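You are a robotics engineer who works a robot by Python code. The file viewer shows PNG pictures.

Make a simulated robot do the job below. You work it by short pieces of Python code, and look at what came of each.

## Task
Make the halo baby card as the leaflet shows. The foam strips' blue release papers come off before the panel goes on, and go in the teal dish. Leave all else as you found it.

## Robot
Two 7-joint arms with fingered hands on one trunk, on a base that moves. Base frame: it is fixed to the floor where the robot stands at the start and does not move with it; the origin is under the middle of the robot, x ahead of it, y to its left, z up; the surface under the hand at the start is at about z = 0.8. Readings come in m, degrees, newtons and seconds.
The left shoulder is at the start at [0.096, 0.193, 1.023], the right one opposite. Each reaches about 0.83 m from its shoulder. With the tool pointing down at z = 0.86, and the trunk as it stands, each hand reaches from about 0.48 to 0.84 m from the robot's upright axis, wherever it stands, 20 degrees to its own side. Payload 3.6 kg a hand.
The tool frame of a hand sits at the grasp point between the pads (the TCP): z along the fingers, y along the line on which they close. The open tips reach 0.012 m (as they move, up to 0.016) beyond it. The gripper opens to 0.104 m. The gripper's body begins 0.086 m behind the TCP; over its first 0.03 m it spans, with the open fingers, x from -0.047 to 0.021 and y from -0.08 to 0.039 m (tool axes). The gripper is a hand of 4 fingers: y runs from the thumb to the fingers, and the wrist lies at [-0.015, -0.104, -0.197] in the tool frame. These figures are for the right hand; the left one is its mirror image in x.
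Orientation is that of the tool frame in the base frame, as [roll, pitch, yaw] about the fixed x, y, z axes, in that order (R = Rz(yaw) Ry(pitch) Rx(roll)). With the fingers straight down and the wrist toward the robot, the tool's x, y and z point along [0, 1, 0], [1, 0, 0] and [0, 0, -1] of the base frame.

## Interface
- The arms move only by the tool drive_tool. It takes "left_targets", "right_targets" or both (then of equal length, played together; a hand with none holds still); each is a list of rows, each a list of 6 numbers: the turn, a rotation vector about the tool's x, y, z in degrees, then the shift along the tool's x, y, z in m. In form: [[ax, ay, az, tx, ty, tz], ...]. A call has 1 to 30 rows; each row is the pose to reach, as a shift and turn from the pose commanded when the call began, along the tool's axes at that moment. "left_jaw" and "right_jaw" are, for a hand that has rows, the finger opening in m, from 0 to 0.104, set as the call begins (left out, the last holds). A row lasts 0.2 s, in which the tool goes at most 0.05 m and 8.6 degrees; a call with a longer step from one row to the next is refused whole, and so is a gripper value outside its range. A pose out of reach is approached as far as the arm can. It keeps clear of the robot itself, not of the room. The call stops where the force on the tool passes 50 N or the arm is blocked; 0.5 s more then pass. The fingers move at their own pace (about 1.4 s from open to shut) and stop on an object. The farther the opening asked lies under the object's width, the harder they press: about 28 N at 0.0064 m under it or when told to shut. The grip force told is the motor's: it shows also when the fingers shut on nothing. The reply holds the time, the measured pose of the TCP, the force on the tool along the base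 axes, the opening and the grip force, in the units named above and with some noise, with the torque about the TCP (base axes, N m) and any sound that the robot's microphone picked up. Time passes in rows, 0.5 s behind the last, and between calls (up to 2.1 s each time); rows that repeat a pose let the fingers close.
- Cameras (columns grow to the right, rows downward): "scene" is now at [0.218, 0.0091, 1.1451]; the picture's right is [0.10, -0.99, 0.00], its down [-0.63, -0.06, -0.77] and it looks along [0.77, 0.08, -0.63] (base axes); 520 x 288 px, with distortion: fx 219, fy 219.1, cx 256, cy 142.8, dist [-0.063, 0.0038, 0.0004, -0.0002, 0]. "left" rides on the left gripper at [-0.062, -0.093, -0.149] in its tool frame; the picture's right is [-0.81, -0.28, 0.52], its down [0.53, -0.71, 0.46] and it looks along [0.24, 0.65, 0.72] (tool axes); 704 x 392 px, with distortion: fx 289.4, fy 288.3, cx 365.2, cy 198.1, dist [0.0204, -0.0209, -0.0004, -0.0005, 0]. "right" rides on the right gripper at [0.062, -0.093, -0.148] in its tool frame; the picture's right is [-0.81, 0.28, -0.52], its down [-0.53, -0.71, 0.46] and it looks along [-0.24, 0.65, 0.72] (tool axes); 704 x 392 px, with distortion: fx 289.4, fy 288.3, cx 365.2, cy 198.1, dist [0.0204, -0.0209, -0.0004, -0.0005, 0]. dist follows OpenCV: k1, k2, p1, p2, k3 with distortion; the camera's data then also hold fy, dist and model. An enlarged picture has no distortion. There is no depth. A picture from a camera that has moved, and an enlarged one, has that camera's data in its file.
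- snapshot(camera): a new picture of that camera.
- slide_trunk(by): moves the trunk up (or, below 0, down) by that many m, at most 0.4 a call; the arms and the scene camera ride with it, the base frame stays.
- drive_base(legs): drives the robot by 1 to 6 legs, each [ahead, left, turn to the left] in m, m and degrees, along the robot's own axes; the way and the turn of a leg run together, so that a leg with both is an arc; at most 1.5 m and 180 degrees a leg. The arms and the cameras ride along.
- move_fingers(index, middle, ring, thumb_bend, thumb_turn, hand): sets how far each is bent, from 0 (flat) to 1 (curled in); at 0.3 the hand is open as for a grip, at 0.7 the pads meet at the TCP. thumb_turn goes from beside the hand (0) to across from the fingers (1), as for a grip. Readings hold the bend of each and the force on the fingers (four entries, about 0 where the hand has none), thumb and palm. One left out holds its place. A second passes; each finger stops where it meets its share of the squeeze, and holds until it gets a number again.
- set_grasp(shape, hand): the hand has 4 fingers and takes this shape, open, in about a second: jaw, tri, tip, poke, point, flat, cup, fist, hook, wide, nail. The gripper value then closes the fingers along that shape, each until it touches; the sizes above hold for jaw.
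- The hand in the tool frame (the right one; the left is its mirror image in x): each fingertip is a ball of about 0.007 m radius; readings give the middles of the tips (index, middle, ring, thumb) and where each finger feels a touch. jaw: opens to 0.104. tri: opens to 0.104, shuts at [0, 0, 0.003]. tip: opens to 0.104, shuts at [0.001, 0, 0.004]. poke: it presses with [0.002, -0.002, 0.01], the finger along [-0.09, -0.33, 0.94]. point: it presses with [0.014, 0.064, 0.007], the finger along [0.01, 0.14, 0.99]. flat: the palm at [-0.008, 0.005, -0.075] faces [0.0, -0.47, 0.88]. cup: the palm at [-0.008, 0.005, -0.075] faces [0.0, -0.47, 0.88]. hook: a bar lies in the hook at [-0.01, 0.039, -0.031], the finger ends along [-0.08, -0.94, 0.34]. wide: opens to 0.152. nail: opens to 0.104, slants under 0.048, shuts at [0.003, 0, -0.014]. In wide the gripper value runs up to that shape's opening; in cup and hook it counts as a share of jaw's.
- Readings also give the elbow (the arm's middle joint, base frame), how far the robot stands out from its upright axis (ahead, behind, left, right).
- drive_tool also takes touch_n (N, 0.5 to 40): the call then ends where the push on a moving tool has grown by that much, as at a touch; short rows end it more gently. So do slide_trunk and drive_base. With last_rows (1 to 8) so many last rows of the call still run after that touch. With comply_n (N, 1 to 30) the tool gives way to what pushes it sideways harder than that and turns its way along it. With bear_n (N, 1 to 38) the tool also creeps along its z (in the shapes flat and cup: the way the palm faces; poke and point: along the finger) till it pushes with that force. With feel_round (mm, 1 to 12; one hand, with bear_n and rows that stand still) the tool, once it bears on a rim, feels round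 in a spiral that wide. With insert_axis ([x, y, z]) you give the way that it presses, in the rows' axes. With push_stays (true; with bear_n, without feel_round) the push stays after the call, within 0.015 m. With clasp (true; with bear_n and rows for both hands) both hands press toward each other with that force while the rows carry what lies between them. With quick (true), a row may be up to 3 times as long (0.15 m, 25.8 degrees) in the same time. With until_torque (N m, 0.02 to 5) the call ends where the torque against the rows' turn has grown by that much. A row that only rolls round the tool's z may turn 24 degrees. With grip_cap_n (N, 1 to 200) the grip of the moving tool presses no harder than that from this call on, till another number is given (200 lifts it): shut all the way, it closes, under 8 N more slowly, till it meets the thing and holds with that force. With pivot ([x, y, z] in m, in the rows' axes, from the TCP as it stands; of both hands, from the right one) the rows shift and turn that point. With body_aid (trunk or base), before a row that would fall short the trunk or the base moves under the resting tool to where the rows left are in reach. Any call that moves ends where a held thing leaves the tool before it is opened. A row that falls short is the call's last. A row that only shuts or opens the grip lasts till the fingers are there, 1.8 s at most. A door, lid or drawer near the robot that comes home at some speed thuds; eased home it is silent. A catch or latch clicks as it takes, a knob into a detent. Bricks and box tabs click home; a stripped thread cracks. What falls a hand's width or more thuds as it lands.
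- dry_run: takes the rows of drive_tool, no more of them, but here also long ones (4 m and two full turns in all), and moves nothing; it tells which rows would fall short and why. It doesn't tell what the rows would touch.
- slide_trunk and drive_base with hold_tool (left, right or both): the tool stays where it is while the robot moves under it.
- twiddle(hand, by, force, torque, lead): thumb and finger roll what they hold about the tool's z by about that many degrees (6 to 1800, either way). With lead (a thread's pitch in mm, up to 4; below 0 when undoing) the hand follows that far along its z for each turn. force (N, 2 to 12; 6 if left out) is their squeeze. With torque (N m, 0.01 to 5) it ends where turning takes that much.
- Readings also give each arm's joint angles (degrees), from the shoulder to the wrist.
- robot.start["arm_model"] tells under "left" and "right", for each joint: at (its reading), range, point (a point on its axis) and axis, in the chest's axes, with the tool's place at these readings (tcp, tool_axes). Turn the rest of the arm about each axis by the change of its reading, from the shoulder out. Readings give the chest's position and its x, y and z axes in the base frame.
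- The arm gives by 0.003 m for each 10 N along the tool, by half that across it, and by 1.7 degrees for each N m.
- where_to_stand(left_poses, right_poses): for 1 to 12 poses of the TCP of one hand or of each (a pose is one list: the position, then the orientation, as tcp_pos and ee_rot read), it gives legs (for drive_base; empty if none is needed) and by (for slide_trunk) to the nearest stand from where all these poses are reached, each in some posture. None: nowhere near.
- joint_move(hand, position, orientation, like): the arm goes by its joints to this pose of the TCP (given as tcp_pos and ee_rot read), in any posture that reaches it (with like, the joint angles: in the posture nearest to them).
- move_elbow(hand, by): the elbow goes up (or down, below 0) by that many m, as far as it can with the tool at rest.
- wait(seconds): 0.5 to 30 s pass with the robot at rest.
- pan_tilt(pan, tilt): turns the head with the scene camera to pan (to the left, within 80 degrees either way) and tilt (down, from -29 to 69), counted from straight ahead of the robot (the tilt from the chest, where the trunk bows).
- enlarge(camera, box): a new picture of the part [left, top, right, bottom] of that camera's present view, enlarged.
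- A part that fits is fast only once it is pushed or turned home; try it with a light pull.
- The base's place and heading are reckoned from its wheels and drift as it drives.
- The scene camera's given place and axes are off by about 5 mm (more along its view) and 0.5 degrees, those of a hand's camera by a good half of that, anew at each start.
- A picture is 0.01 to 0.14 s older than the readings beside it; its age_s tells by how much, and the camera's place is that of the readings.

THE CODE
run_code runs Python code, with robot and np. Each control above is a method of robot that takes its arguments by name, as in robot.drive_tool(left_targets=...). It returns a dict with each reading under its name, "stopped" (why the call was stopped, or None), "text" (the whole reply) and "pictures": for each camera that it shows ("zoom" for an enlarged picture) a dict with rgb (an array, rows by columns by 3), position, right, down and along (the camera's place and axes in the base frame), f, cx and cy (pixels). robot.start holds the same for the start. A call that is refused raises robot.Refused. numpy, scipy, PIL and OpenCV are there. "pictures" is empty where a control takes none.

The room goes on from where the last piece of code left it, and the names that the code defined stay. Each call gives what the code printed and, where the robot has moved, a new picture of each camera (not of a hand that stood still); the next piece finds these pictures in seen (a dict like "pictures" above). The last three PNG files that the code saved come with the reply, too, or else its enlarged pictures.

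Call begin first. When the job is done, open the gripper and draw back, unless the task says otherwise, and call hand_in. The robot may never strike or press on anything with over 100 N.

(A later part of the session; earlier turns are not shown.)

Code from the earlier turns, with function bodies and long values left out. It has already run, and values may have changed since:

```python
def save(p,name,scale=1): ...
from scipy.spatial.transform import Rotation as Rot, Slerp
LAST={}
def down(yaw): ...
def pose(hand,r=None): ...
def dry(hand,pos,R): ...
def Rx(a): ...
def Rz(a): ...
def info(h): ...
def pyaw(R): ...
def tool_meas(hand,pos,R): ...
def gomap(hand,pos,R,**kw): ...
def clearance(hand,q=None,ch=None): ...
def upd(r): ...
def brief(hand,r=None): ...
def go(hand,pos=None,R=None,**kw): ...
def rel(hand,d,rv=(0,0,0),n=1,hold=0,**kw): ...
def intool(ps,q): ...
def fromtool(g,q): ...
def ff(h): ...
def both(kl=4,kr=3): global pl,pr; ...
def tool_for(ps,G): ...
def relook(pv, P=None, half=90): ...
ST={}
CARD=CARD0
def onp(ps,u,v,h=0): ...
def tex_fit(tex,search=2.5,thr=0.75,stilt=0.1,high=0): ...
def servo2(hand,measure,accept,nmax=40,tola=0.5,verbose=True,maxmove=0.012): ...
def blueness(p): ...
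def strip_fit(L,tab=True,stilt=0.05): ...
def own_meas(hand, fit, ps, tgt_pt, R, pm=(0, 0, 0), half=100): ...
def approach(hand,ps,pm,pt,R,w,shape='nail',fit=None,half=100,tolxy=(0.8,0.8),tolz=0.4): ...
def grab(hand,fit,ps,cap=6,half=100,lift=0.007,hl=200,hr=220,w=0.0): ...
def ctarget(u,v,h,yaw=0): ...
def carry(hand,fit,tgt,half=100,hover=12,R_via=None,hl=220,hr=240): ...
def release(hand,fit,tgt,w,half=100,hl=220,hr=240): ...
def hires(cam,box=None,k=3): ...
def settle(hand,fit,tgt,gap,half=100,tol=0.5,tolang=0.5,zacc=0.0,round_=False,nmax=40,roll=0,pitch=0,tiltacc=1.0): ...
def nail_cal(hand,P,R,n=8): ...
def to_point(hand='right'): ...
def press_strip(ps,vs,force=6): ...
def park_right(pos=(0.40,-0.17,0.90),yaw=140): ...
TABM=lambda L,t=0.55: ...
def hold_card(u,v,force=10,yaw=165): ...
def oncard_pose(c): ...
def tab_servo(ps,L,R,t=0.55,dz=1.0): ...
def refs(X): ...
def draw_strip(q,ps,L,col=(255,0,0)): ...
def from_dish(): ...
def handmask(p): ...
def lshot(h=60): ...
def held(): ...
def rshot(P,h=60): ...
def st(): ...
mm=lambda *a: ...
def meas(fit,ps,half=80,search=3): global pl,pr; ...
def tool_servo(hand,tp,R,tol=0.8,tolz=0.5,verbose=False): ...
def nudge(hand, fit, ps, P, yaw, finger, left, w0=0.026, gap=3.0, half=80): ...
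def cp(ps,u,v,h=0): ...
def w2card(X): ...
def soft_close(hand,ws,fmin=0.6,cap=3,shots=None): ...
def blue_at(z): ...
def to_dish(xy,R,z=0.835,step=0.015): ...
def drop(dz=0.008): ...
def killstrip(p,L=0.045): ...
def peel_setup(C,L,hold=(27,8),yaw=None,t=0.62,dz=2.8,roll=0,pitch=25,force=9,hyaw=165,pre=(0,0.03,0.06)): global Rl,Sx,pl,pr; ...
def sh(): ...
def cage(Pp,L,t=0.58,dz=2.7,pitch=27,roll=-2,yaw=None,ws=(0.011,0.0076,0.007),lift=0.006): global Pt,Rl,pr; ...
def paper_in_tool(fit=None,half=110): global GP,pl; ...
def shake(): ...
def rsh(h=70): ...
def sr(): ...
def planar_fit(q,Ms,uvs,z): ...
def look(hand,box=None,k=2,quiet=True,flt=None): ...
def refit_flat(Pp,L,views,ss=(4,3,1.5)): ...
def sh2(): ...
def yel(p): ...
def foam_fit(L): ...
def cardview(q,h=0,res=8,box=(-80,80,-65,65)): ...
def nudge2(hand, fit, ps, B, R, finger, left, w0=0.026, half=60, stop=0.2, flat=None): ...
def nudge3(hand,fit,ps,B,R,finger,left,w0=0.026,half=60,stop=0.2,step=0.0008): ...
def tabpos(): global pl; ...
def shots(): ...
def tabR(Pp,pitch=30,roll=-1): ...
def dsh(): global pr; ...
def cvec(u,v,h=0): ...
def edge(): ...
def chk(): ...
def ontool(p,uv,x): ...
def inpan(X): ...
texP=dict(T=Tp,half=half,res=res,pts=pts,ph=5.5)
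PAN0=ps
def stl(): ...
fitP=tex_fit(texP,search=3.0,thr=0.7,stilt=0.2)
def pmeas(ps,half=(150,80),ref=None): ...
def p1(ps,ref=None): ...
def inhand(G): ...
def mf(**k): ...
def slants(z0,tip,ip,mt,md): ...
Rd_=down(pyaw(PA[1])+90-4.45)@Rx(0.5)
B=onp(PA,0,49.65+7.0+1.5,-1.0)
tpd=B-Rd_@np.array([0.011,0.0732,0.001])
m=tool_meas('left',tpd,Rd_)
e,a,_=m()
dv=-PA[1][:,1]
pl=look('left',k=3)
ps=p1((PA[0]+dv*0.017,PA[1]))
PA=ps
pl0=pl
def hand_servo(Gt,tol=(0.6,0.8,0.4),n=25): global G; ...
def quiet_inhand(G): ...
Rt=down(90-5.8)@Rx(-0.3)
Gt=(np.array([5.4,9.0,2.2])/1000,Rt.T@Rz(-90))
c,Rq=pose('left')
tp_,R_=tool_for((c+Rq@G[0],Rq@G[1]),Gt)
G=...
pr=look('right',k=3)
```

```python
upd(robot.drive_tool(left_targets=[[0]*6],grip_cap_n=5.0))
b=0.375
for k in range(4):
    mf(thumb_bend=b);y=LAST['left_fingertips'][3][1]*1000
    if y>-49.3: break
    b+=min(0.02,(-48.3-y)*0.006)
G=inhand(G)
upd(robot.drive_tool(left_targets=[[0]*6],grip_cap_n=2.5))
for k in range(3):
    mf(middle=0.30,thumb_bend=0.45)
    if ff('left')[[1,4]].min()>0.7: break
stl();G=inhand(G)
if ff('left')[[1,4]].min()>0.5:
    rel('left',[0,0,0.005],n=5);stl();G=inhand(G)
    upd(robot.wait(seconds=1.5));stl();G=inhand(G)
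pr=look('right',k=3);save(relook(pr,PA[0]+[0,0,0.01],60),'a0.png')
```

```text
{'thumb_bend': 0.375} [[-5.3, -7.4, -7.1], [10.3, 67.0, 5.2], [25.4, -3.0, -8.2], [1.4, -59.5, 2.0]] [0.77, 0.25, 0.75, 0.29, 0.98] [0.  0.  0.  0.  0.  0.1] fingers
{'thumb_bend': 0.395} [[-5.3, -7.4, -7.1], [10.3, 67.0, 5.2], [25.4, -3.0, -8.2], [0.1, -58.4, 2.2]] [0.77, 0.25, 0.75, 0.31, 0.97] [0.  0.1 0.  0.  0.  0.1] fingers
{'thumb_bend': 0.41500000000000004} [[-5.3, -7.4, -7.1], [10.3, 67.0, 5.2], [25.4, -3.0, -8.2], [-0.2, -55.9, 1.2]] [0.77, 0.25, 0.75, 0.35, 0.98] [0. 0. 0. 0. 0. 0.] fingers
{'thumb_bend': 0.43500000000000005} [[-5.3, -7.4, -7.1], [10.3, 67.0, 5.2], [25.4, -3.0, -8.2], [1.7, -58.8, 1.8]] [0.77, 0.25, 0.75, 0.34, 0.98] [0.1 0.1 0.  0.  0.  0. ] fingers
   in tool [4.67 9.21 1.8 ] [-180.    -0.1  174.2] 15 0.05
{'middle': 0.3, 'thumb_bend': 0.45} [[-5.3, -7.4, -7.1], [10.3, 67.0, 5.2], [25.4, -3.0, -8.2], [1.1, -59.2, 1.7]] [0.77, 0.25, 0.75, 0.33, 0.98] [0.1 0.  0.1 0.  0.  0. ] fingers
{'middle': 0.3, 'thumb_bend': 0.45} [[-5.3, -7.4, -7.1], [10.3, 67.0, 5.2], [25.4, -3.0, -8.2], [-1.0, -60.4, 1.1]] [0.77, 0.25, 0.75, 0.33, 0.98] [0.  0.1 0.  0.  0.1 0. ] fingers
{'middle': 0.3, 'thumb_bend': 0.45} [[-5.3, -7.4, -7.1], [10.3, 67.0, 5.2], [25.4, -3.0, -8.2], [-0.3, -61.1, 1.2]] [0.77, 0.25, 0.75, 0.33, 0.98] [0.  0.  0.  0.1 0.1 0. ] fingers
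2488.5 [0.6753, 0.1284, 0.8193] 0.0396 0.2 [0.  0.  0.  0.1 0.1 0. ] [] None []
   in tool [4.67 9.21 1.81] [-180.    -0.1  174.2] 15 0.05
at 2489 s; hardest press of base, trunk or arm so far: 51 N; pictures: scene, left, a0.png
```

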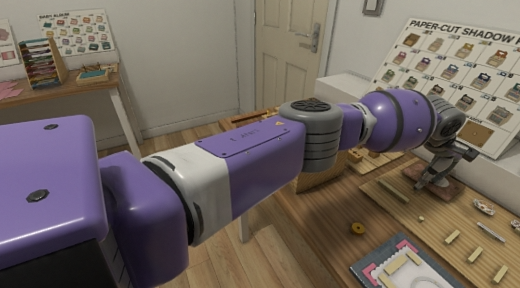

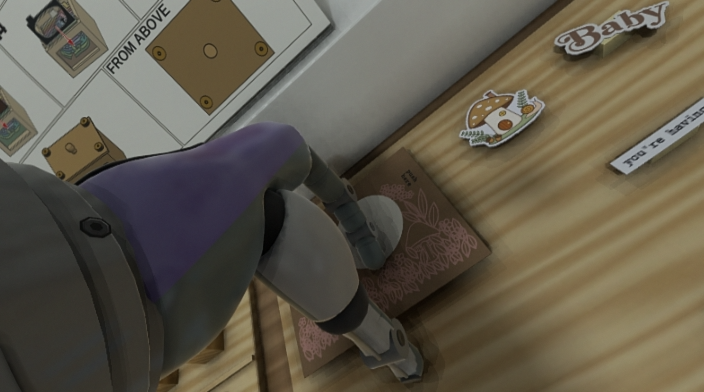

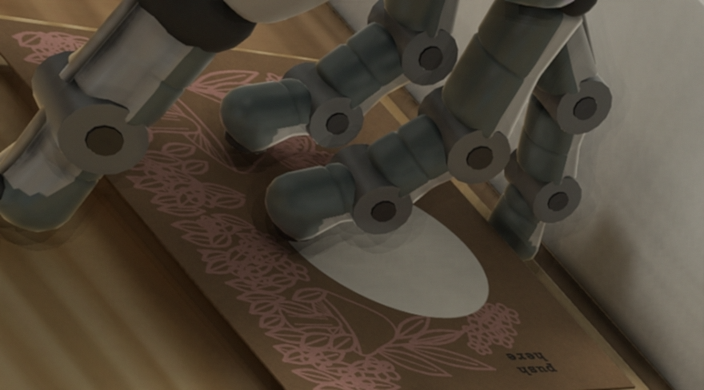

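```python
upd(robot.drive_tool(left_targets=[[0]*6],grip_cap_n=10.0))
mf(thumb_bend=0.385)
for k in range(2):
    upd(robot.wait(seconds=1));print((np.array(LAST['left_fingertips'])*1000).round(1).tolist(),LAST['left_bend'],ff('left'))
G=inhand(G)
```

```text
{'thumb_bend': 0.385} [[-5.3, -7.4, -7.1], [11.3, 63.1, 4.7], [25.4, -3.0, -8.2], [-1.3, -49.8, 3.2]] [0.77, 0.28, 0.75, 0.39, 0.98] [0.  0.3 0.  0.  0.4 0. ] fingers
[[-5.3, -7.4, -7.1], [11.7, 59.9, 2.8], [25.4, -3.0, -8.2], [0.1, -51.2, 2.4]] [0.77, 0.29, 0.75, 0.38, 0.99] [0.  0.6 0.1 0.  0.6 0.1]
[[-5.3, -7.4, -7.1], [11.4, 58.6, 3.7], [25.4, -3.0, -8.2], [0.0, -49.0, 3.3]] [0.77, 0.3, 0.75, 0.41, 0.99] [0.1 0.  0.1 0.1 0.  0. ]
   in tool [ 4.9   6.43 -1.85] [-172.    -0.2  174.8] 16 0.05
at 2493 s; hardest press of base, trunk or arm so far: 51 N; pictures: scene, left, 11261_zoom.png
```

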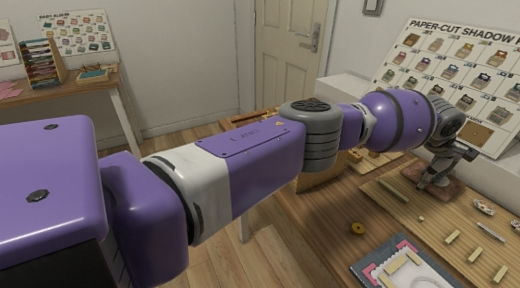

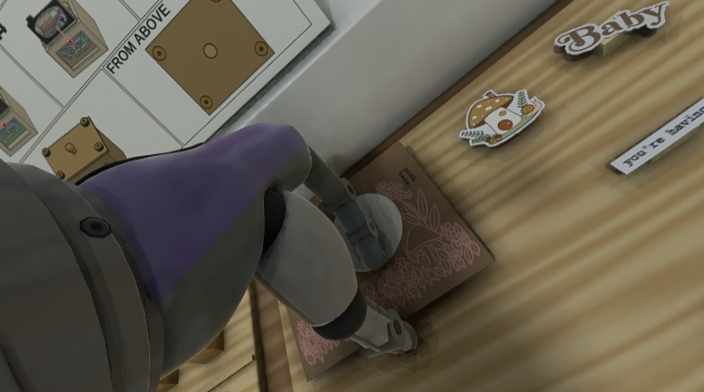

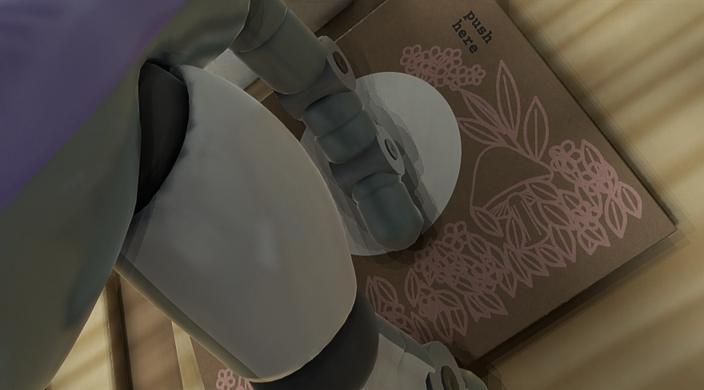

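```python
def tips(): return (np.array(LAST['left_fingertips'])*1000).round(1)
def mfw(t=1.0,**k):
    upd(robot.move_fingers(hand='left',**k))
    if t: upd(robot.wait(seconds=t))
    print(k,tips()[[1,3]].tolist(),ff('left')[:5])
mfw(middle=0.22,thumb_bend=0.33)
G=inhand((np.array([4.9,7.5,1.8])/1000,Gt[1]))
assert abs(G[0][2]-0.0018)<0.001
Gt=(np.array([5.4,9.8,2.4])/1000,Gt[1]);ok=hand_servo(Gt,tol=(0.7,0.8,0.4));G=inhand(G)
mfw(1.5,middle=0.25);G=inhand(G)
for b in (0.375,0.395,0.41,0.425):
    mfw(1.5,thumb_bend=b);G=inhand(G)
    if ff('left')[[1,4]].min()>0.75 or abs(G[0][2]-0.0024)>0.0013: break
save(ST['v'],'a0.png')
```

```text
{'middle': 0.22, 'thumb_bend': 0.33} [[11.0, 72.7, 1.6], [0.5, -56.1, 1.8]] [0.  0.  0.  0.1 0. ]
   in tool [5.08 8.54 1.79] [-180.    -0.1  174.5] 15 0.04
   0 [-0.13  1.32 -0.56] [-0.07  0.32  0.35] [0. 0.] 0.4
   1 [0.76 0.12 0.97] [-0.37 -0.09 -0.18] [0.  0.1] -0.3
   2 [0.73 0.06 0.79] [-0.37 -0.06 -0.16] [0.1 0. ] 0.2
   3 [ 0.78  0.09 -0.28] [-0.38 -0.06 -0.17] [0.  0.1] -0.4
   4 [ 0.9   0.04 -0.12] [0.28 0.05 0.35] [0.1 0.1] 0.5
   5 [-0.68 -0.4  -0.11] [ 0.36  0.05 -0.16] [0.  0.1] -1.2
servo ok after 5 [-0.68 -0.4  -0.11] [ 0.36  0.05 -0.16]
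   in tool [ 4.81 10.25  2.29] [179.8   0.3 174. ] 15 0.05
{'middle': 0.25} [[11.4, 68.0, 2.1], [0.5, -56.1, 1.8]] [0.  0.  0.1 0.1 0. ]
   in tool [ 4.92 10.23  2.24] [179.8   0.3 174.1] 15 0.05
{'thumb_bend': 0.375} [[11.4, 68.0, 2.1], [-0.2, -50.7, 3.4]] [0.1 0.  0.1 0.  0.1]
   in tool [ 4.91 10.24  2.23] [179.8   0.3 174.1] 15 0.05
{'thumb_bend': 0.395} [[11.4, 68.0, 2.1], [-1.3, -47.8, 3.3]] [0.  0.  0.  0.1 0. ]
   in tool [ 4.93 10.24  2.24] [179.8   0.3 174.1] 15 0.05
{'thumb_bend': 0.41} [[11.4, 68.0, 2.1], [-0.3, -45.5, 2.6]] [0.  0.  0.  0.  0.1]
   in tool [ 4.97 10.99  2.22] [179.8   0.3 174. ] 15 0.05
{'thumb_bend': 0.425} [[11.4, 68.0, 2.1], [-1.0, -45.4, 2.6]] [0.  0.1 0.1 0.  0. ]
   in tool [ 4.96 11.54  2.26] [179.8   0.3 173.9] 15 0.05
at 2510 s; hardest press of base, trunk or arm so far: 51 N; pictures: scene, left, a0.png
```

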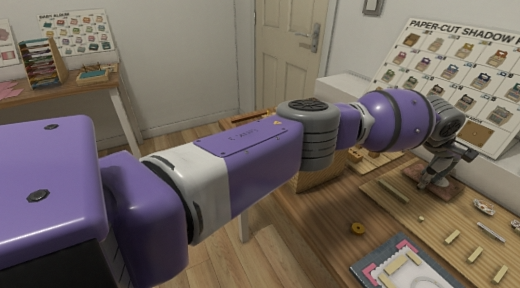

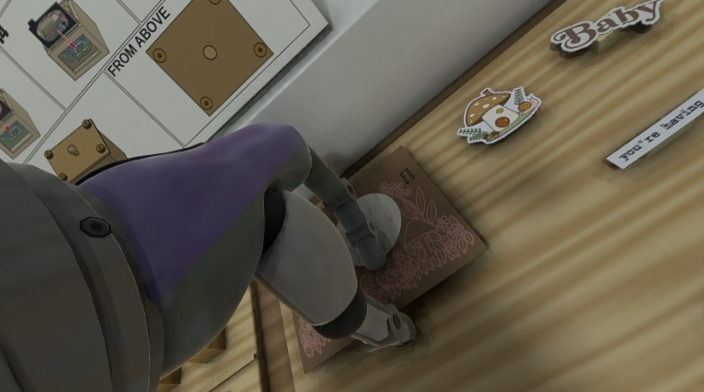

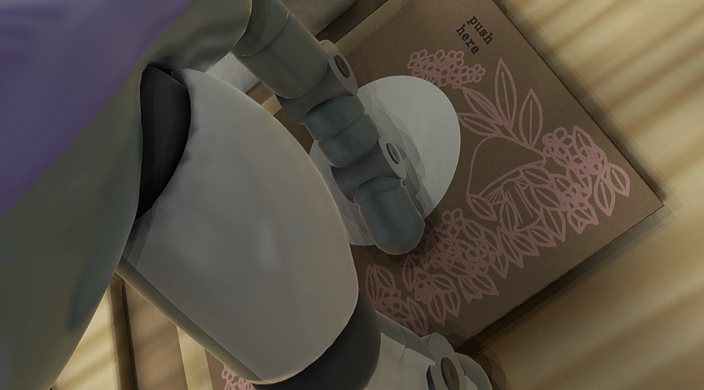

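```python
import inspect
upd(robot.wait(seconds=0.5));brief('left');print(tips().tolist(),LAST['left_bend'])
G=inhand(G)
for b in (0.435,0.445,0.455):
    mfw(1.5,thumb_bend=b);G=inhand(G)
    f=ff('left')
    if f[1]>0.7 and f[4]>0.7: break
save(ST['v']['rgb'],'a0.png') if False else None
```

```text
left t=2510.4 pos=[0.6742, 0.1289, 0.8191] rot=[179.8, -0.3, 76.6] F=[0.04, -0.25, -0.03] w=0.0246 gf=0.6 ff=[0.0, 0.1, 0.0, 0.0, 0.2, 0.0]
[[-5.3, -7.4, -7.1], [11.4, 68.0, 2.1], [25.4, -3.0, -8.2], [-1.0, -45.4, 2.6]] [0.77, 0.25, 0.75, 0.44, 0.99]
   in tool [ 4.96 11.54  2.24] [179.8   0.3 173.9] 15 0.04
{'thumb_bend': 0.435} [[13.4, 68.7, 2.2], [3.4, -43.1, 3.6]] [0.  0.7 0.1 0.1 0.6]
   in tool [ 7.65 13.09  1.94] [-179.6    0.3  175.3] 15 0.04
{'thumb_bend': 0.445} [[10.8, 66.8, 2.9], [1.9, -44.4, 2.5]] [0.1 1.  0.  0.1 1.1]
   in tool [ 6.26 11.51  1.41] [178.2   0.4 175.6] 15 0.04
at 2516 s; hardest press of base, trunk or arm so far: 51 N; pictures: scene, 11295_zoom.png, 11298_zoom.png, 11301_zoom.png
```

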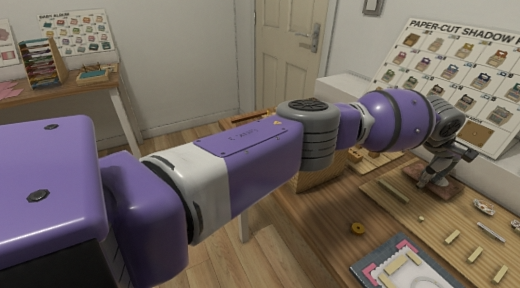

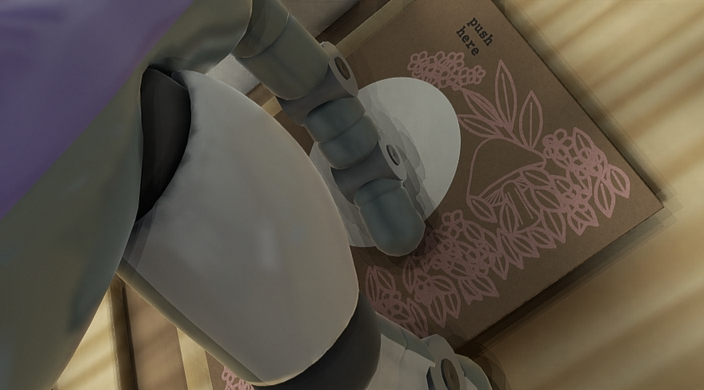

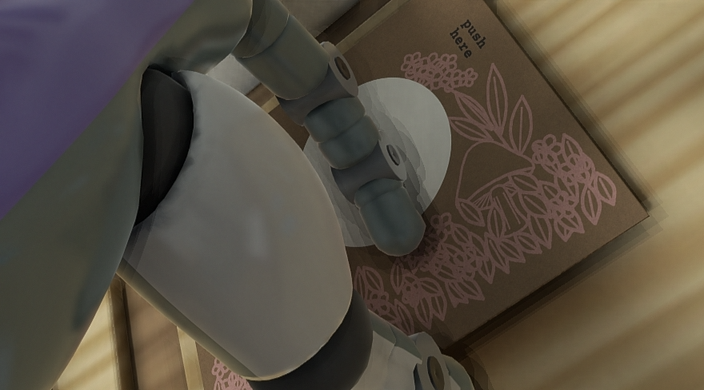

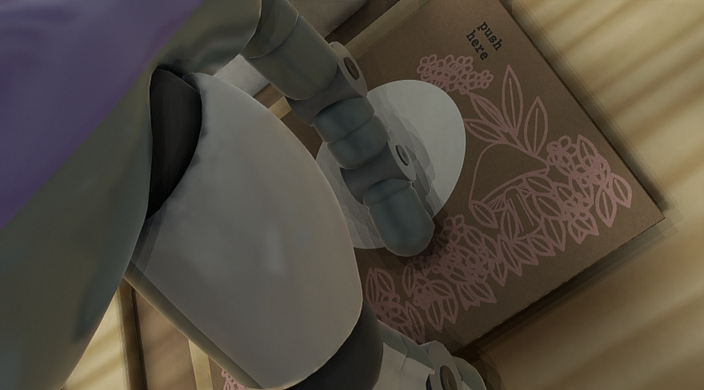

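```python
upd(robot.wait(seconds=2));print(tips().tolist(),ff('left'));G=inhand(G)
for i in range(2):
    rel('left',[0,0,0.003],n=2);upd(robot.wait(seconds=1));print(pose('left')[0],tips().tolist(),ff('left'));G=inhand(G)
```

```text
[[-5.3, -7.4, -7.1], [10.8, 66.8, 2.9], [25.4, -3.0, -8.2], [1.9, -44.4, 2.5]] [0.  1.1 0.1 0.  1.1 0. ]
   in tool [ 6.25 11.5   1.4 ] [178.2   0.4 175.6] 15 0.04
[0.6748 0.1286 0.822 ] [[-5.3, -7.4, -7.1], [10.8, 66.8, 2.9], [25.4, -3.0, -8.2], [1.9, -44.4, 2.5]] [0.1 1.1 0.  0.  1.  0.1]
   in tool [ 6.25 11.53  1.66] [178.    1.3 175.6] 15 0.06
[0.6749 0.1286 0.8241] [[-5.3, -7.4, -7.1], [10.8, 66.8, 2.9], [25.4, -3.0, -8.2], [1.9, -44.4, 2.5]] [0.1 1.2 0.  0.1 1.1 0. ]
   in tool [ 6.26 11.52  1.67] [178.    1.3 175.6] 15 0.05
at 2521 s; hardest press of base, trunk or arm so far: 51 N; pictures: scene, left, 11304_zoom.png, 11307_zoom.png, 11310_zoom.png
```

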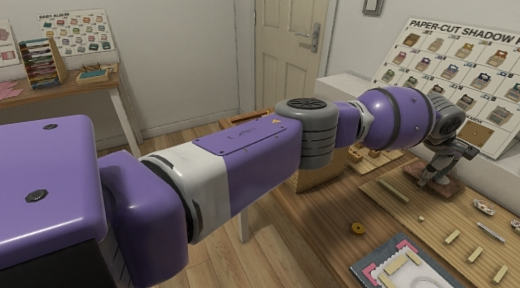

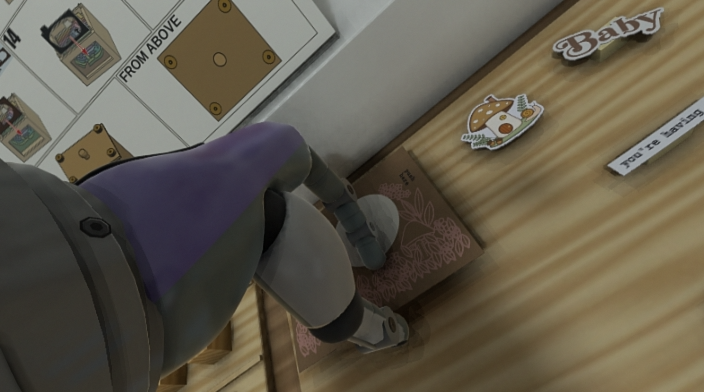

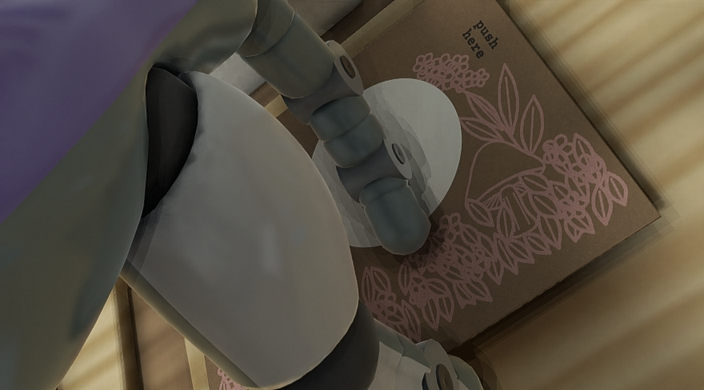

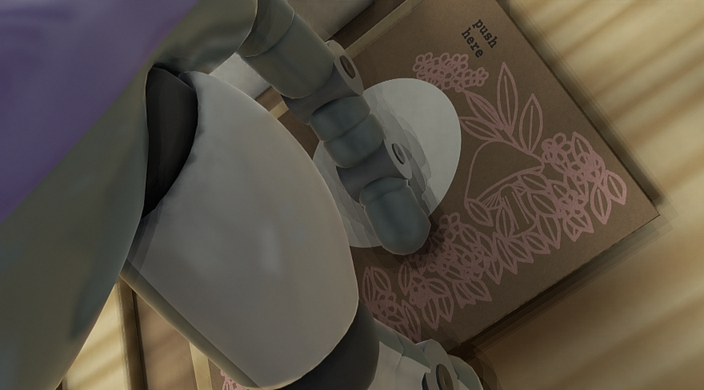

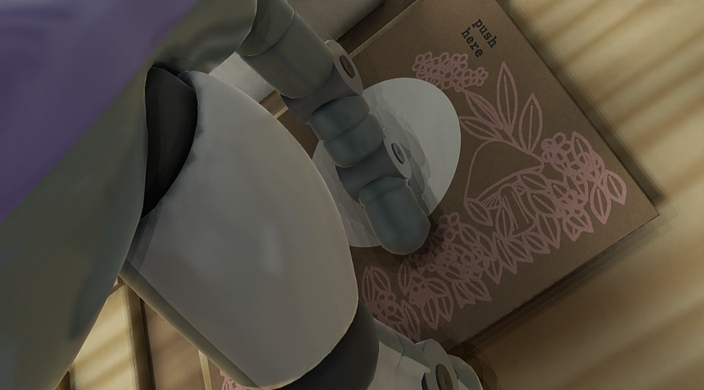

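```python
rel('left',[0,0,0.006],n=3);upd(robot.wait(seconds=4));print(pose('left')[0],ff('left'));G=inhand(G)
for d in ([0,0.008,0.002],[0,-0.016,0],[-0.004,0.008,0.0],[0.004,0,-0.002]):
    rel('left',d,n=1)
upd(robot.wait(seconds=2));print(pose('left')[0],ff('left'));G=inhand(G)
print(CARD)
```

```text
[0.6741 0.1272 0.8321] [0.  1.  0.  0.  1.2 0.1]
   in tool [ 6.26 11.53  1.69] [178.    1.4 175.6] 15 0.05
[0.6737 0.1284 0.8319] [0.1 1.1 0.1 0.  1.  0. ]
   in tool [ 6.27 11.53  1.71] [177.9   1.4 175.6] 15 0.05
(array([0.38  , 0.0219, 0.8114]), array([[-0.1275,  0.9918, -0.0005],
       [-0.9918, -0.1275, -0.0003],
       [-0.0004,  0.0004,  1.    ]]))
at 2530 s; hardest press of base, trunk or arm so far: 51 N; pictures: scene, left, 11314_zoom.png, 11320_zoom.png
```

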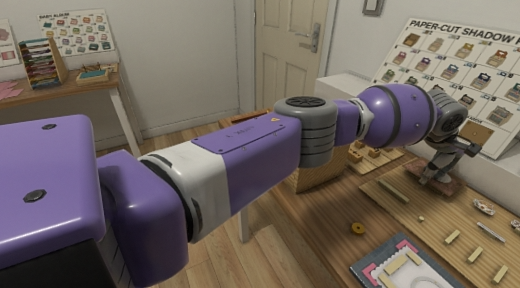

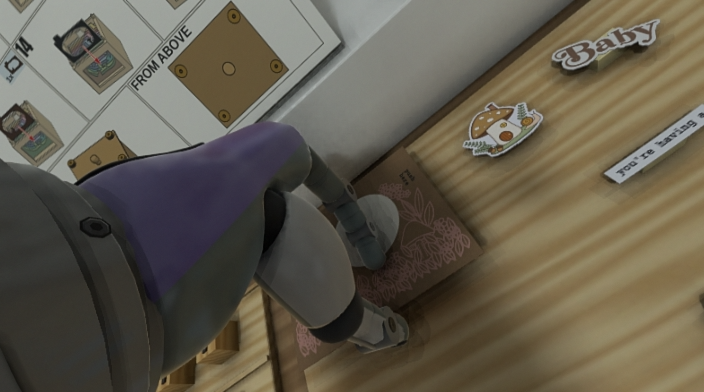

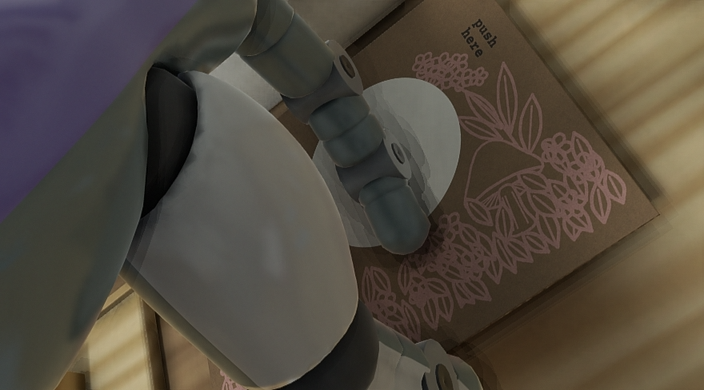

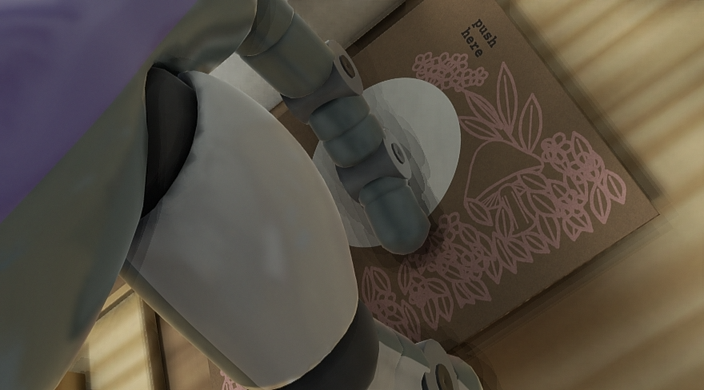

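```python
for h in (45,5):
    tp,R=tool_for(ctarget(0,0,h,0),G);print(tp,Rot.from_matrix(R).as_euler('xyz',degrees=True).round(1));print(dry('left',tp,R))
print(pose('right')[0],LAST['right_ee_rot']);info('left');info('right')
```

```text
[0.3674 0.018  0.8576] [178.   -1.6  78.3]
every row is in reach
left fingertips at the last pose, as now bent (base frame): [[0.36, 0.015, 0.865], [0.436, 0.015, 0.858], [0.37, 0.043, 0.867], [0.326, 0.029, 0.854]]
[0.3674 0.018  0.8176] [178.   -1.6  78.3]
every row is in reach
left fingertips at the last pose, as now bent (base frame): [[0.36, 0.015, 0.825], [0.436, 0.015, 0.818], [0.37, 0.043, 0.827], [0.326, 0.029, 0.814]]
[ 0.4974 -0.1397  0.9309] [165.1, -0.1, 110.0]
left [116.1, 18.3, -79.4, 44.3, 69.9, -53.4, 14.7] elbow [0.3004, 0.2662, 1.0351] chest [-0.0171, -0.0004, 1.0825]
right [136.4, 57.3, -100.5, 117.3, 55.2, -50.0, 55.7] elbow [0.1894, -0.4369, 1.1049] chest [-0.0171, -0.0004, 1.0825]
at 2530 s; hardest press of base, trunk or arm so far: 51 N; pictures: scene
```

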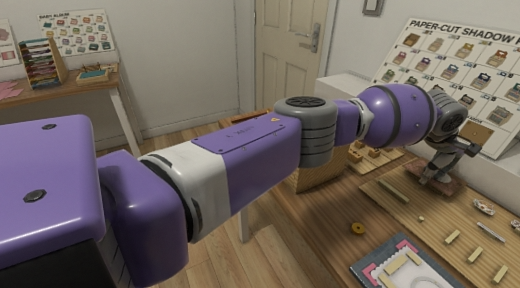

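```python
park_right((0.41,-0.185,0.90),140)
G=inhand(G)
rel('left',[-0.004,0,0.012],n=3);rel('left',[-0.015,0,0.016],n=4);print(pose('left')[0],ff('left'));G=inhand(G)
tp,R=tool_for(ctarget(0,0,45,0),G);R=down(78.3)
print(dry('left',tp,R).split('\n')[0])
gomap('left',tp,R,step=0.014);brief('left');G=inhand(G);info('left');print(clearance('left'))
```

```text
in tool [ 6.27 11.54  1.72] [177.9   1.4 175.6] 15 0.06
[0.6557 0.1292 0.8609] [0.1 0.1 0.  0.  0.1 0. ]
piece not found
piece not found
   in tool [ 6.27 11.54  1.72] [177.9   1.4 175.6] 0 99
every row is in reach
left t=2539.5 pos=[0.3674, 0.0156, 0.8579] rot=[180.0, -0.1, 78.3] F=[0.5, 0.1, -0.1] w=0.0215 gf=0.0 ff=[0.0, 0.0, 0.0, 0.1, 0.1, 0.1]
piece not found
piece not found
   in tool [ 6.27 11.54  1.72] [177.9   1.4 175.6] 0 99
left [116.6, 33.4, -85.9, 130.6, 48.2, -90.2, 83.4] elbow [0.2714, 0.3386, 1.0348] chest [-0.0171, -0.0004, 1.0826]
0.056070411691538105
at 2539 s; hardest press of base, trunk or arm so far: 51 N; pictures: scene, right, left, 11327_zoom.png, 11330_zoom.png, 11333_zoom.png
```

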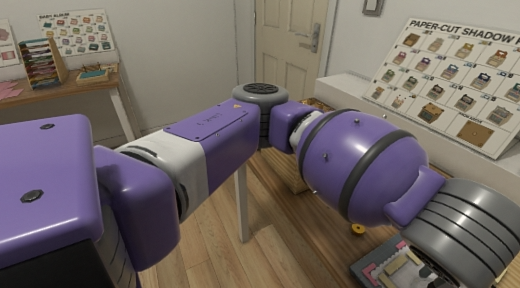

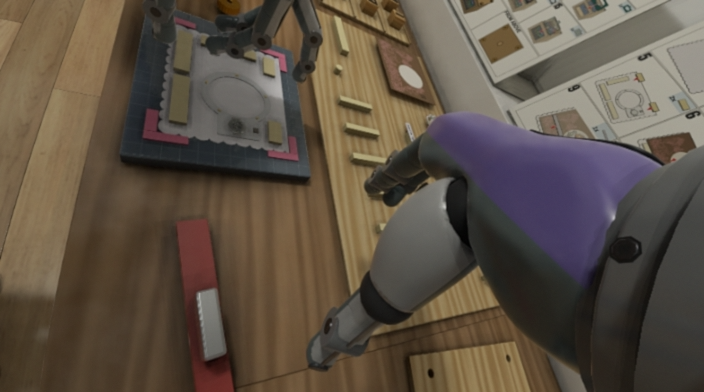

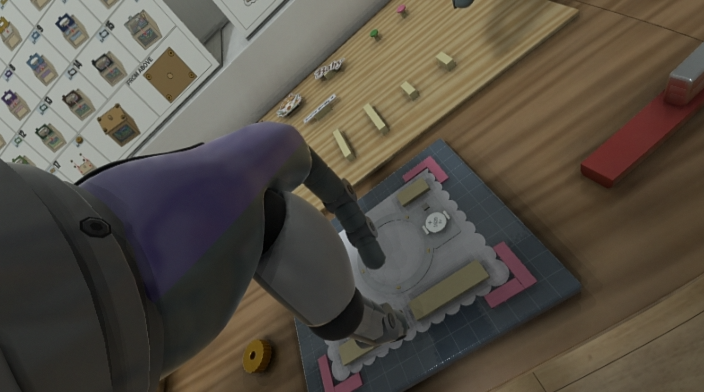

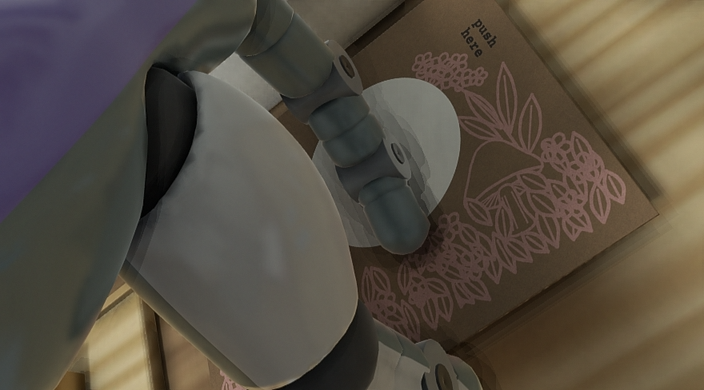

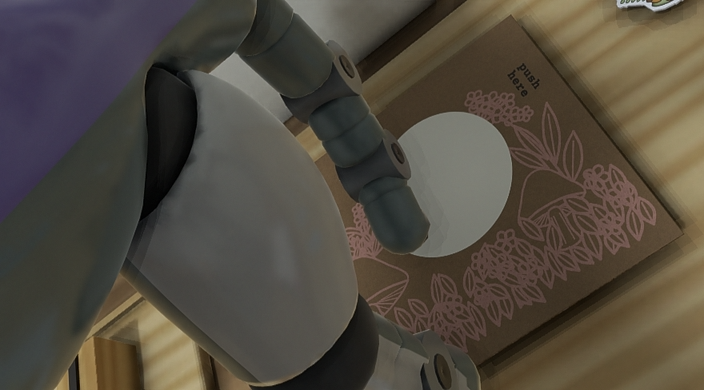

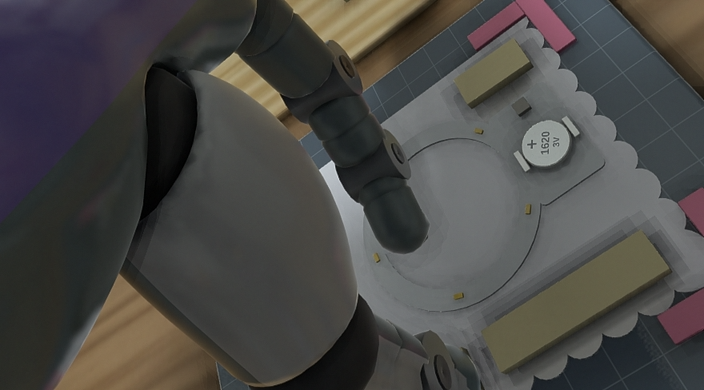

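```python
mfw(1.0,middle=0.22,thumb_bend=0.39)
print(tips().tolist())
tp,R=tool_for(PAN0,Gt);gomap('left',tp+[-0.012,0,0.045],down(76.6),step=0.025);brief('left')
pl=look('left',k=3);v_=relook(pl,PAN0[0],170)
p2,n,e=tex_fit(texP,search=14.0,thr=0.7,stilt=0.2)([v_],PAN0);print(n,e);p2=p1(p2);p2=p1(p2)
save(ST['v'],'a0.png')
```

```text
{'middle': 0.22, 'thumb_bend': 0.39} [[11.1, 72.0, 1.4], [2.6, -47.1, 2.6]] [0. 0. 0. 0. 0.]
[[-5.3, -7.4, -7.1], [11.1, 72.0, 1.4], [25.4, -3.0, -8.2], [2.6, -47.1, 2.6]]
left t=2544.4 pos=[0.6635, 0.1335, 0.8657] rot=[179.8, 0.0, 77.0] F=[-0.5, -0.2, 0.4] w=0.0279 gf=0.1 ff=[0.1, 0.0, 0.1, 0.0, 0.1, 0.0]
   err [-0.001   0.0032  0.0018]
left t=2544.4 pos=[0.6635, 0.1335, 0.8657] rot=[179.8, 0.0, 77.0] F=[-0.5, -0.2, 0.4] w=0.0279 gf=0.1 ff=[0.1, 0.0, 0.1, 0.0, 0.1, 0.0]
21 0.04388703028438101
   panel [ 5.  -9.1 -0.3] -1.27 [ 0.02 -0.1 ] 21 0.03 in tool [-0.41 14.1  48.34] [179.8   0.  175.6]
   panel [ 5.  -9.1 -0.3] -1.28 [ 0.03 -0.1 ] 21 0.03 in tool [-0.41 14.11 48.33] [179.8   0.  175.6]
at 2544 s; hardest press of base, trunk or arm so far: 51 N; pictures: scene, left, a0.png
```

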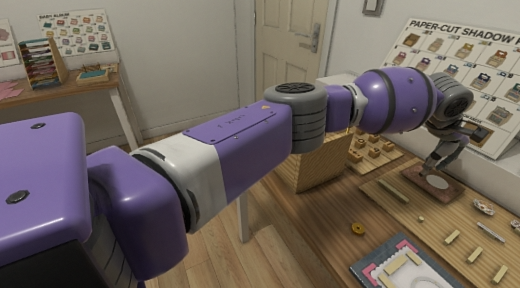

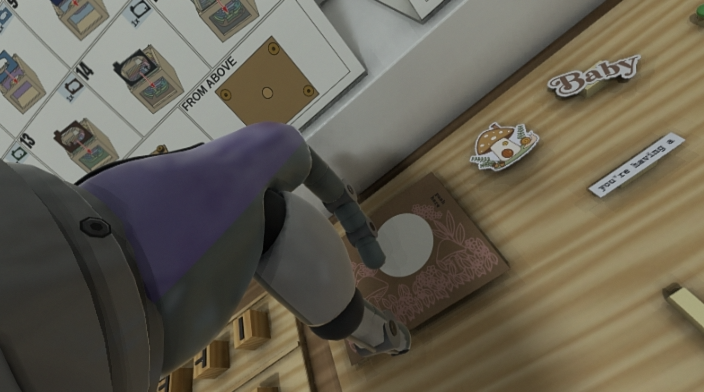

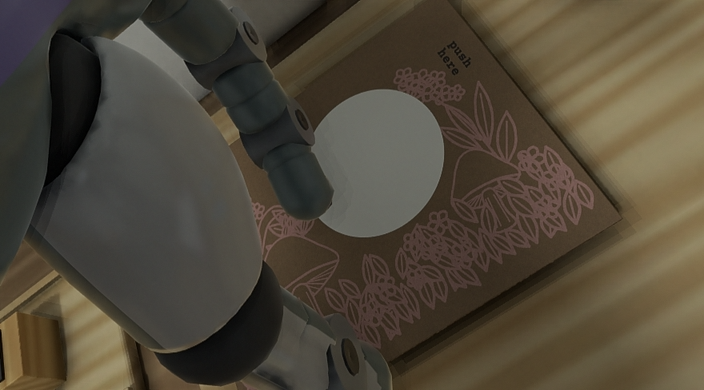

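```python
mfw(1.5,index=0.783,ring=0.758,thumb_bend=0.36);print(tips().tolist())
pl=look('left',k=3);p2=p1(p2);G=ST['G'];PANc=p2
```

```text
{'index': 0.783, 'ring': 0.758, 'thumb_bend': 0.36} [[11.1, 72.0, 1.4], [4.0, -51.8, 2.8]] [0.1 0.  0.  0.  0. ]
[[-5.7, -8.9, -7.8], [11.1, 72.0, 1.4], [25.4, -3.0, -8.2], [4.0, -51.8, 2.8]]
   panel [ 5.  -9.2 -0.3] -1.26 [ 0.01 -0.14] 20 0.02 in tool [-0.1  14.01 48.18] [179.6   0.1 175.6]
at 2547 s; hardest press of base, trunk or arm so far: 51 N; pictures: scene, 11360_zoom.png, 11361_zoom.png, 11362_zoom.png
```

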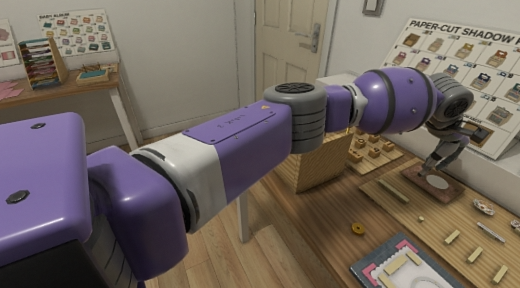

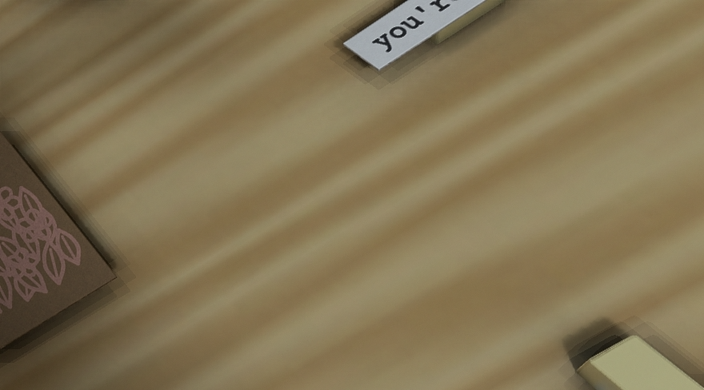

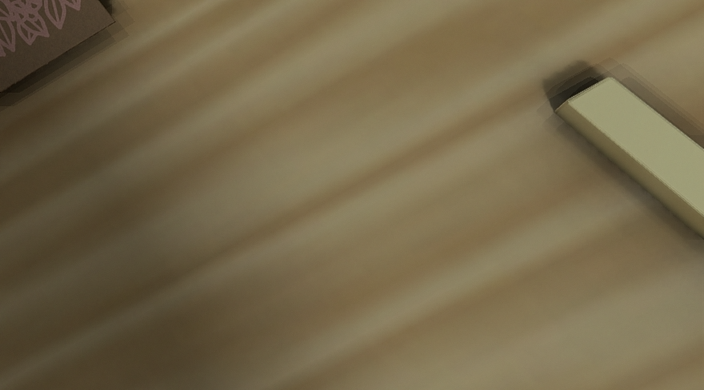

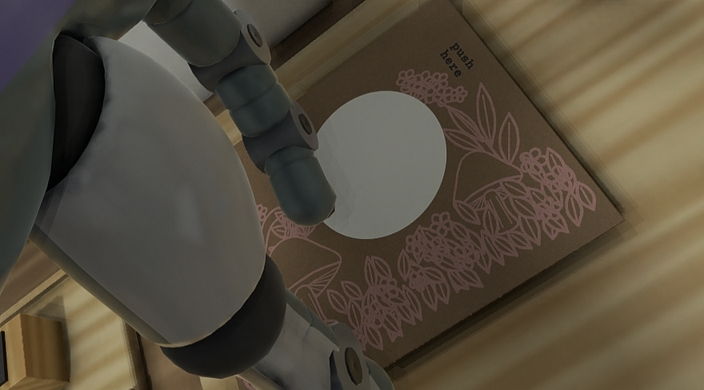

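```python
Rg=Rot.from_euler('xyz',[180,0,175.4],degrees=True).as_matrix()
def stage(z,tol=(0.8,0.8,0.6),y=0.0108):
    global G,Gt
    Gt=(np.array([0.0063,y,z*1e-3]),Rg);c,Rq=pose('left');psw=(c+Rq@G[0],Rq@G[1]);tp_,R_=tool_for(psw,Gt)
    go('left',tp_,R_,step=0.006);c,Rq=pose('left');G=(Rq.T@(psw[0]-c),Rq.T@psw[1]);G=quiet_inhand(G)
    ok=hand_servo(Gt,tol);G=inhand(G);print(ff('left'),LAST['left_force']);return ok
stage(14,(1.2,1.2,1.5))
stage(5,(1,1,1))
```

```text
elbow raised; predicted clearance 0.026 -> 0.072
   0 [-0.5  -0.82 -1.22] [-0.39 -0.05  0.23] [0. 0.] 0.9
servo ok after 0 [-0.5  -0.82 -1.22] [-0.39 -0.05  0.23]
   in tool [ 5.92 11.66 12.76] [179.9  -0.4 175.6] 16 0.04
[0.  0.1 0.  0.  0.  0. ] [0.1, 0.0, 0.9]
   0 [ 0.84 -0.31  0.54] [ 0.3   0.14 -0.24] [0.1 0. ] -0.2
servo ok after 0 [ 0.84 -0.31  0.54] [ 0.3   0.14 -0.24]
   in tool [ 7.18 11.01  5.53] [-179.8    0.3  175.2] 15 0.05
[0.1 0.  0.  0.  0.  0. ] [-0.4, 1.1, -0.2]
at 2550 s; hardest press of base, trunk or arm so far: 51 N; pictures: scene, left, 11370_zoom.png, 11371_zoom.png, 11372_zoom.png
```

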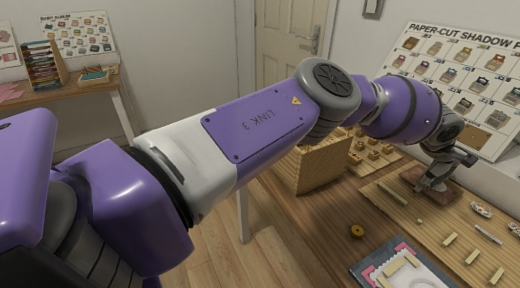

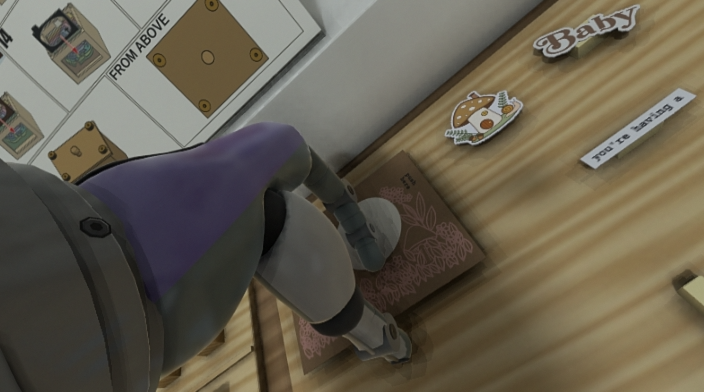

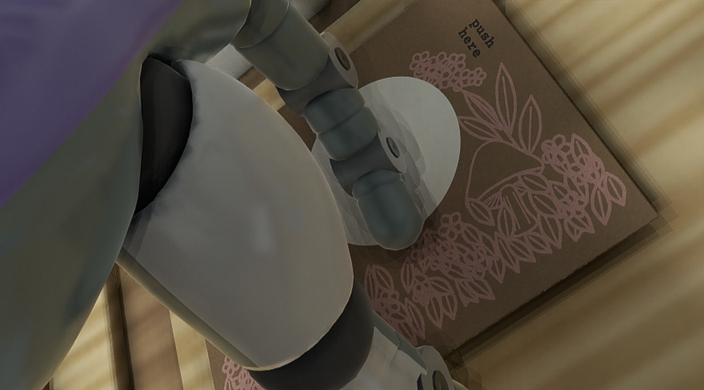

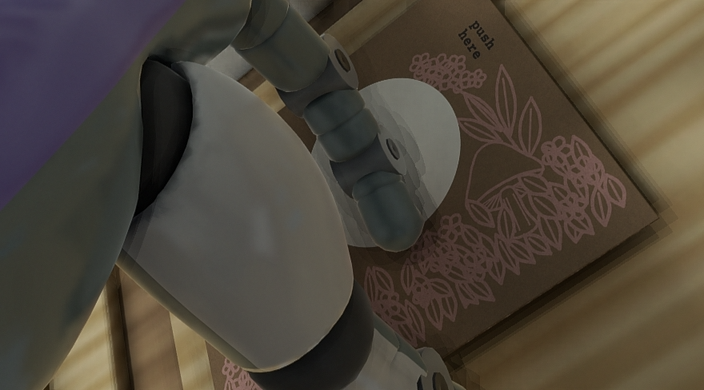

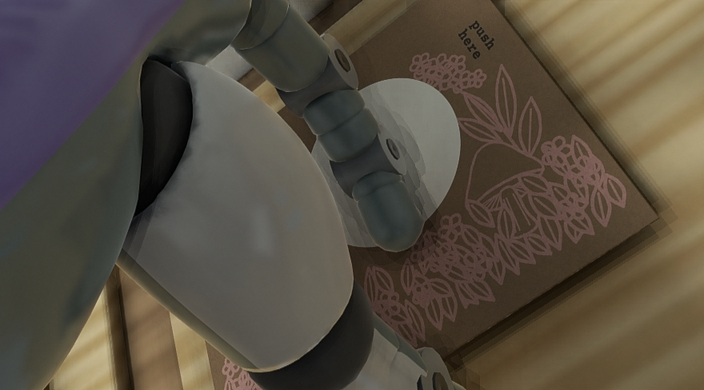

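```python
stage(2.0,(1,0.8,0.8))
stage(0.4,(0.8,0.7,0.35))
mfw(1.5,middle=0.25,thumb_bend=0.41);G=inhand(G)
```

```text
0 [-0.49  0.51 -0.3 ] [0.31 0.11 0.24] [0.1 0. ] -0.7
servo ok after 0 [-0.49  0.51 -0.3 ] [0.31 0.11 0.24]
   in tool [ 5.71 10.37  1.69] [-179.8    0.3  175.6] 15 0.04
[0.1 0.  0.1 0.  0.  0.1] [0.3, 0.2, -0.7]
   0 [ 0.7  -0.04  0.19] [-0.33  0.   -0.08] [0.  0.1] 0.6
servo ok after 0 [ 0.7  -0.04  0.19] [-0.33  0.   -0.08]
   in tool [ 7.02 10.75  0.57] [179.9  -0.3 175.3] 15 0.05
[0.  0.1 0.1 0.  0.1 0. ] [-0.5, 0.0, 0.6]
{'middle': 0.25, 'thumb_bend': 0.41} [[11.1, 68.3, 3.9], [3.5, -45.1, 2.5]] [0.1 0.1 0.  0.1 0.1]
   in tool [ 6.68 11.26  0.25] [-179.9   -0.2  175.1] 15 0.05
at 2554 s; hardest press of base, trunk or arm so far: 51 N; pictures: scene, left, 11380_zoom.png, 11381_zoom.png, 11384_zoom.png
```

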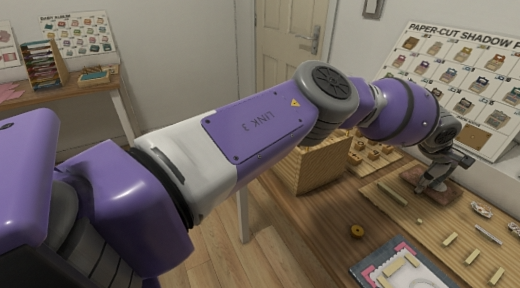

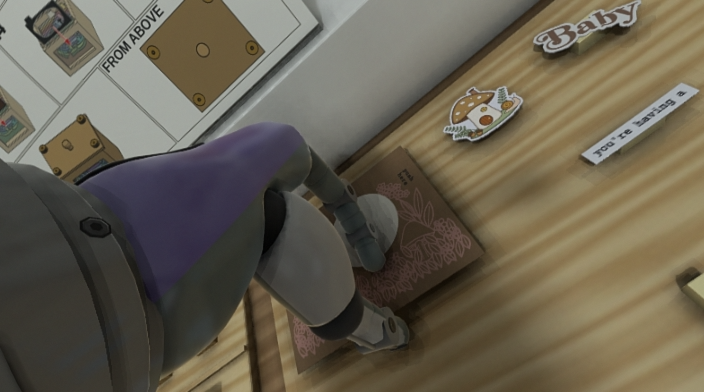

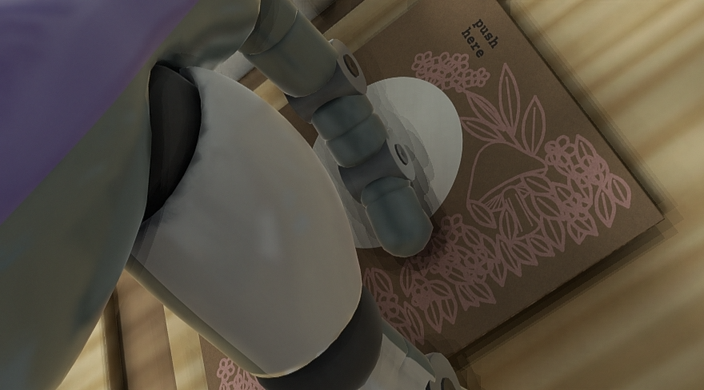

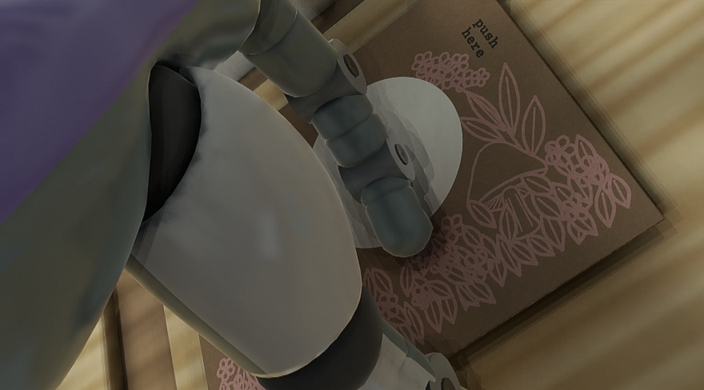

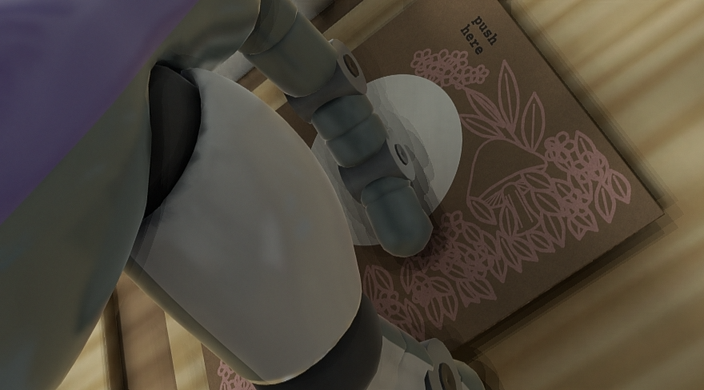

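```python
for b in (0.425,0.437,0.447,0.457):
    mfw(1.5,thumb_bend=b);G=inhand(G)
    f=ff('left')
    if f[1]>0.9 and f[4]>0.9: break
    if abs(Rot.from_matrix(G[1]).as_euler('xyz',degrees=True)[0])<177: break
print(LAST['left_force'],[k for k in LAST.keys() if 'touch' in k])
```

```text
{'thumb_bend': 0.425} [[10.6, 68.2, 2.3], [1.9, -45.4, 2.9]] [0.  0.2 0.  0.1 0.4]
   in tool [ 6.58 11.63  0.28] [179.8  -0.3 175.1] 15 0.05
{'thumb_bend': 0.437} [[11.5, 68.5, 3.3], [2.8, -47.9, 2.2]] [0. 0. 0. 0. 0.]
   in tool [ 7.43 11.06  0.43] [-180.    -0.4  174. ] 16 0.05
{'thumb_bend': 0.447} [[11.8, 67.5, 2.7], [3.5, -41.7, 4.1]] [0.  2.7 0.1 0.1 2.6]
   in tool [ 7.86 12.73 -0.19] [-178.8   -0.2  173.5] 15 0.06
[0.6, 0.0, -0.3] ['left_touch']
at 2562 s; hardest press of base, trunk or arm so far: 51 N; pictures: scene, 11388_zoom.png, 11391_zoom.png, 11394_zoom.png
```

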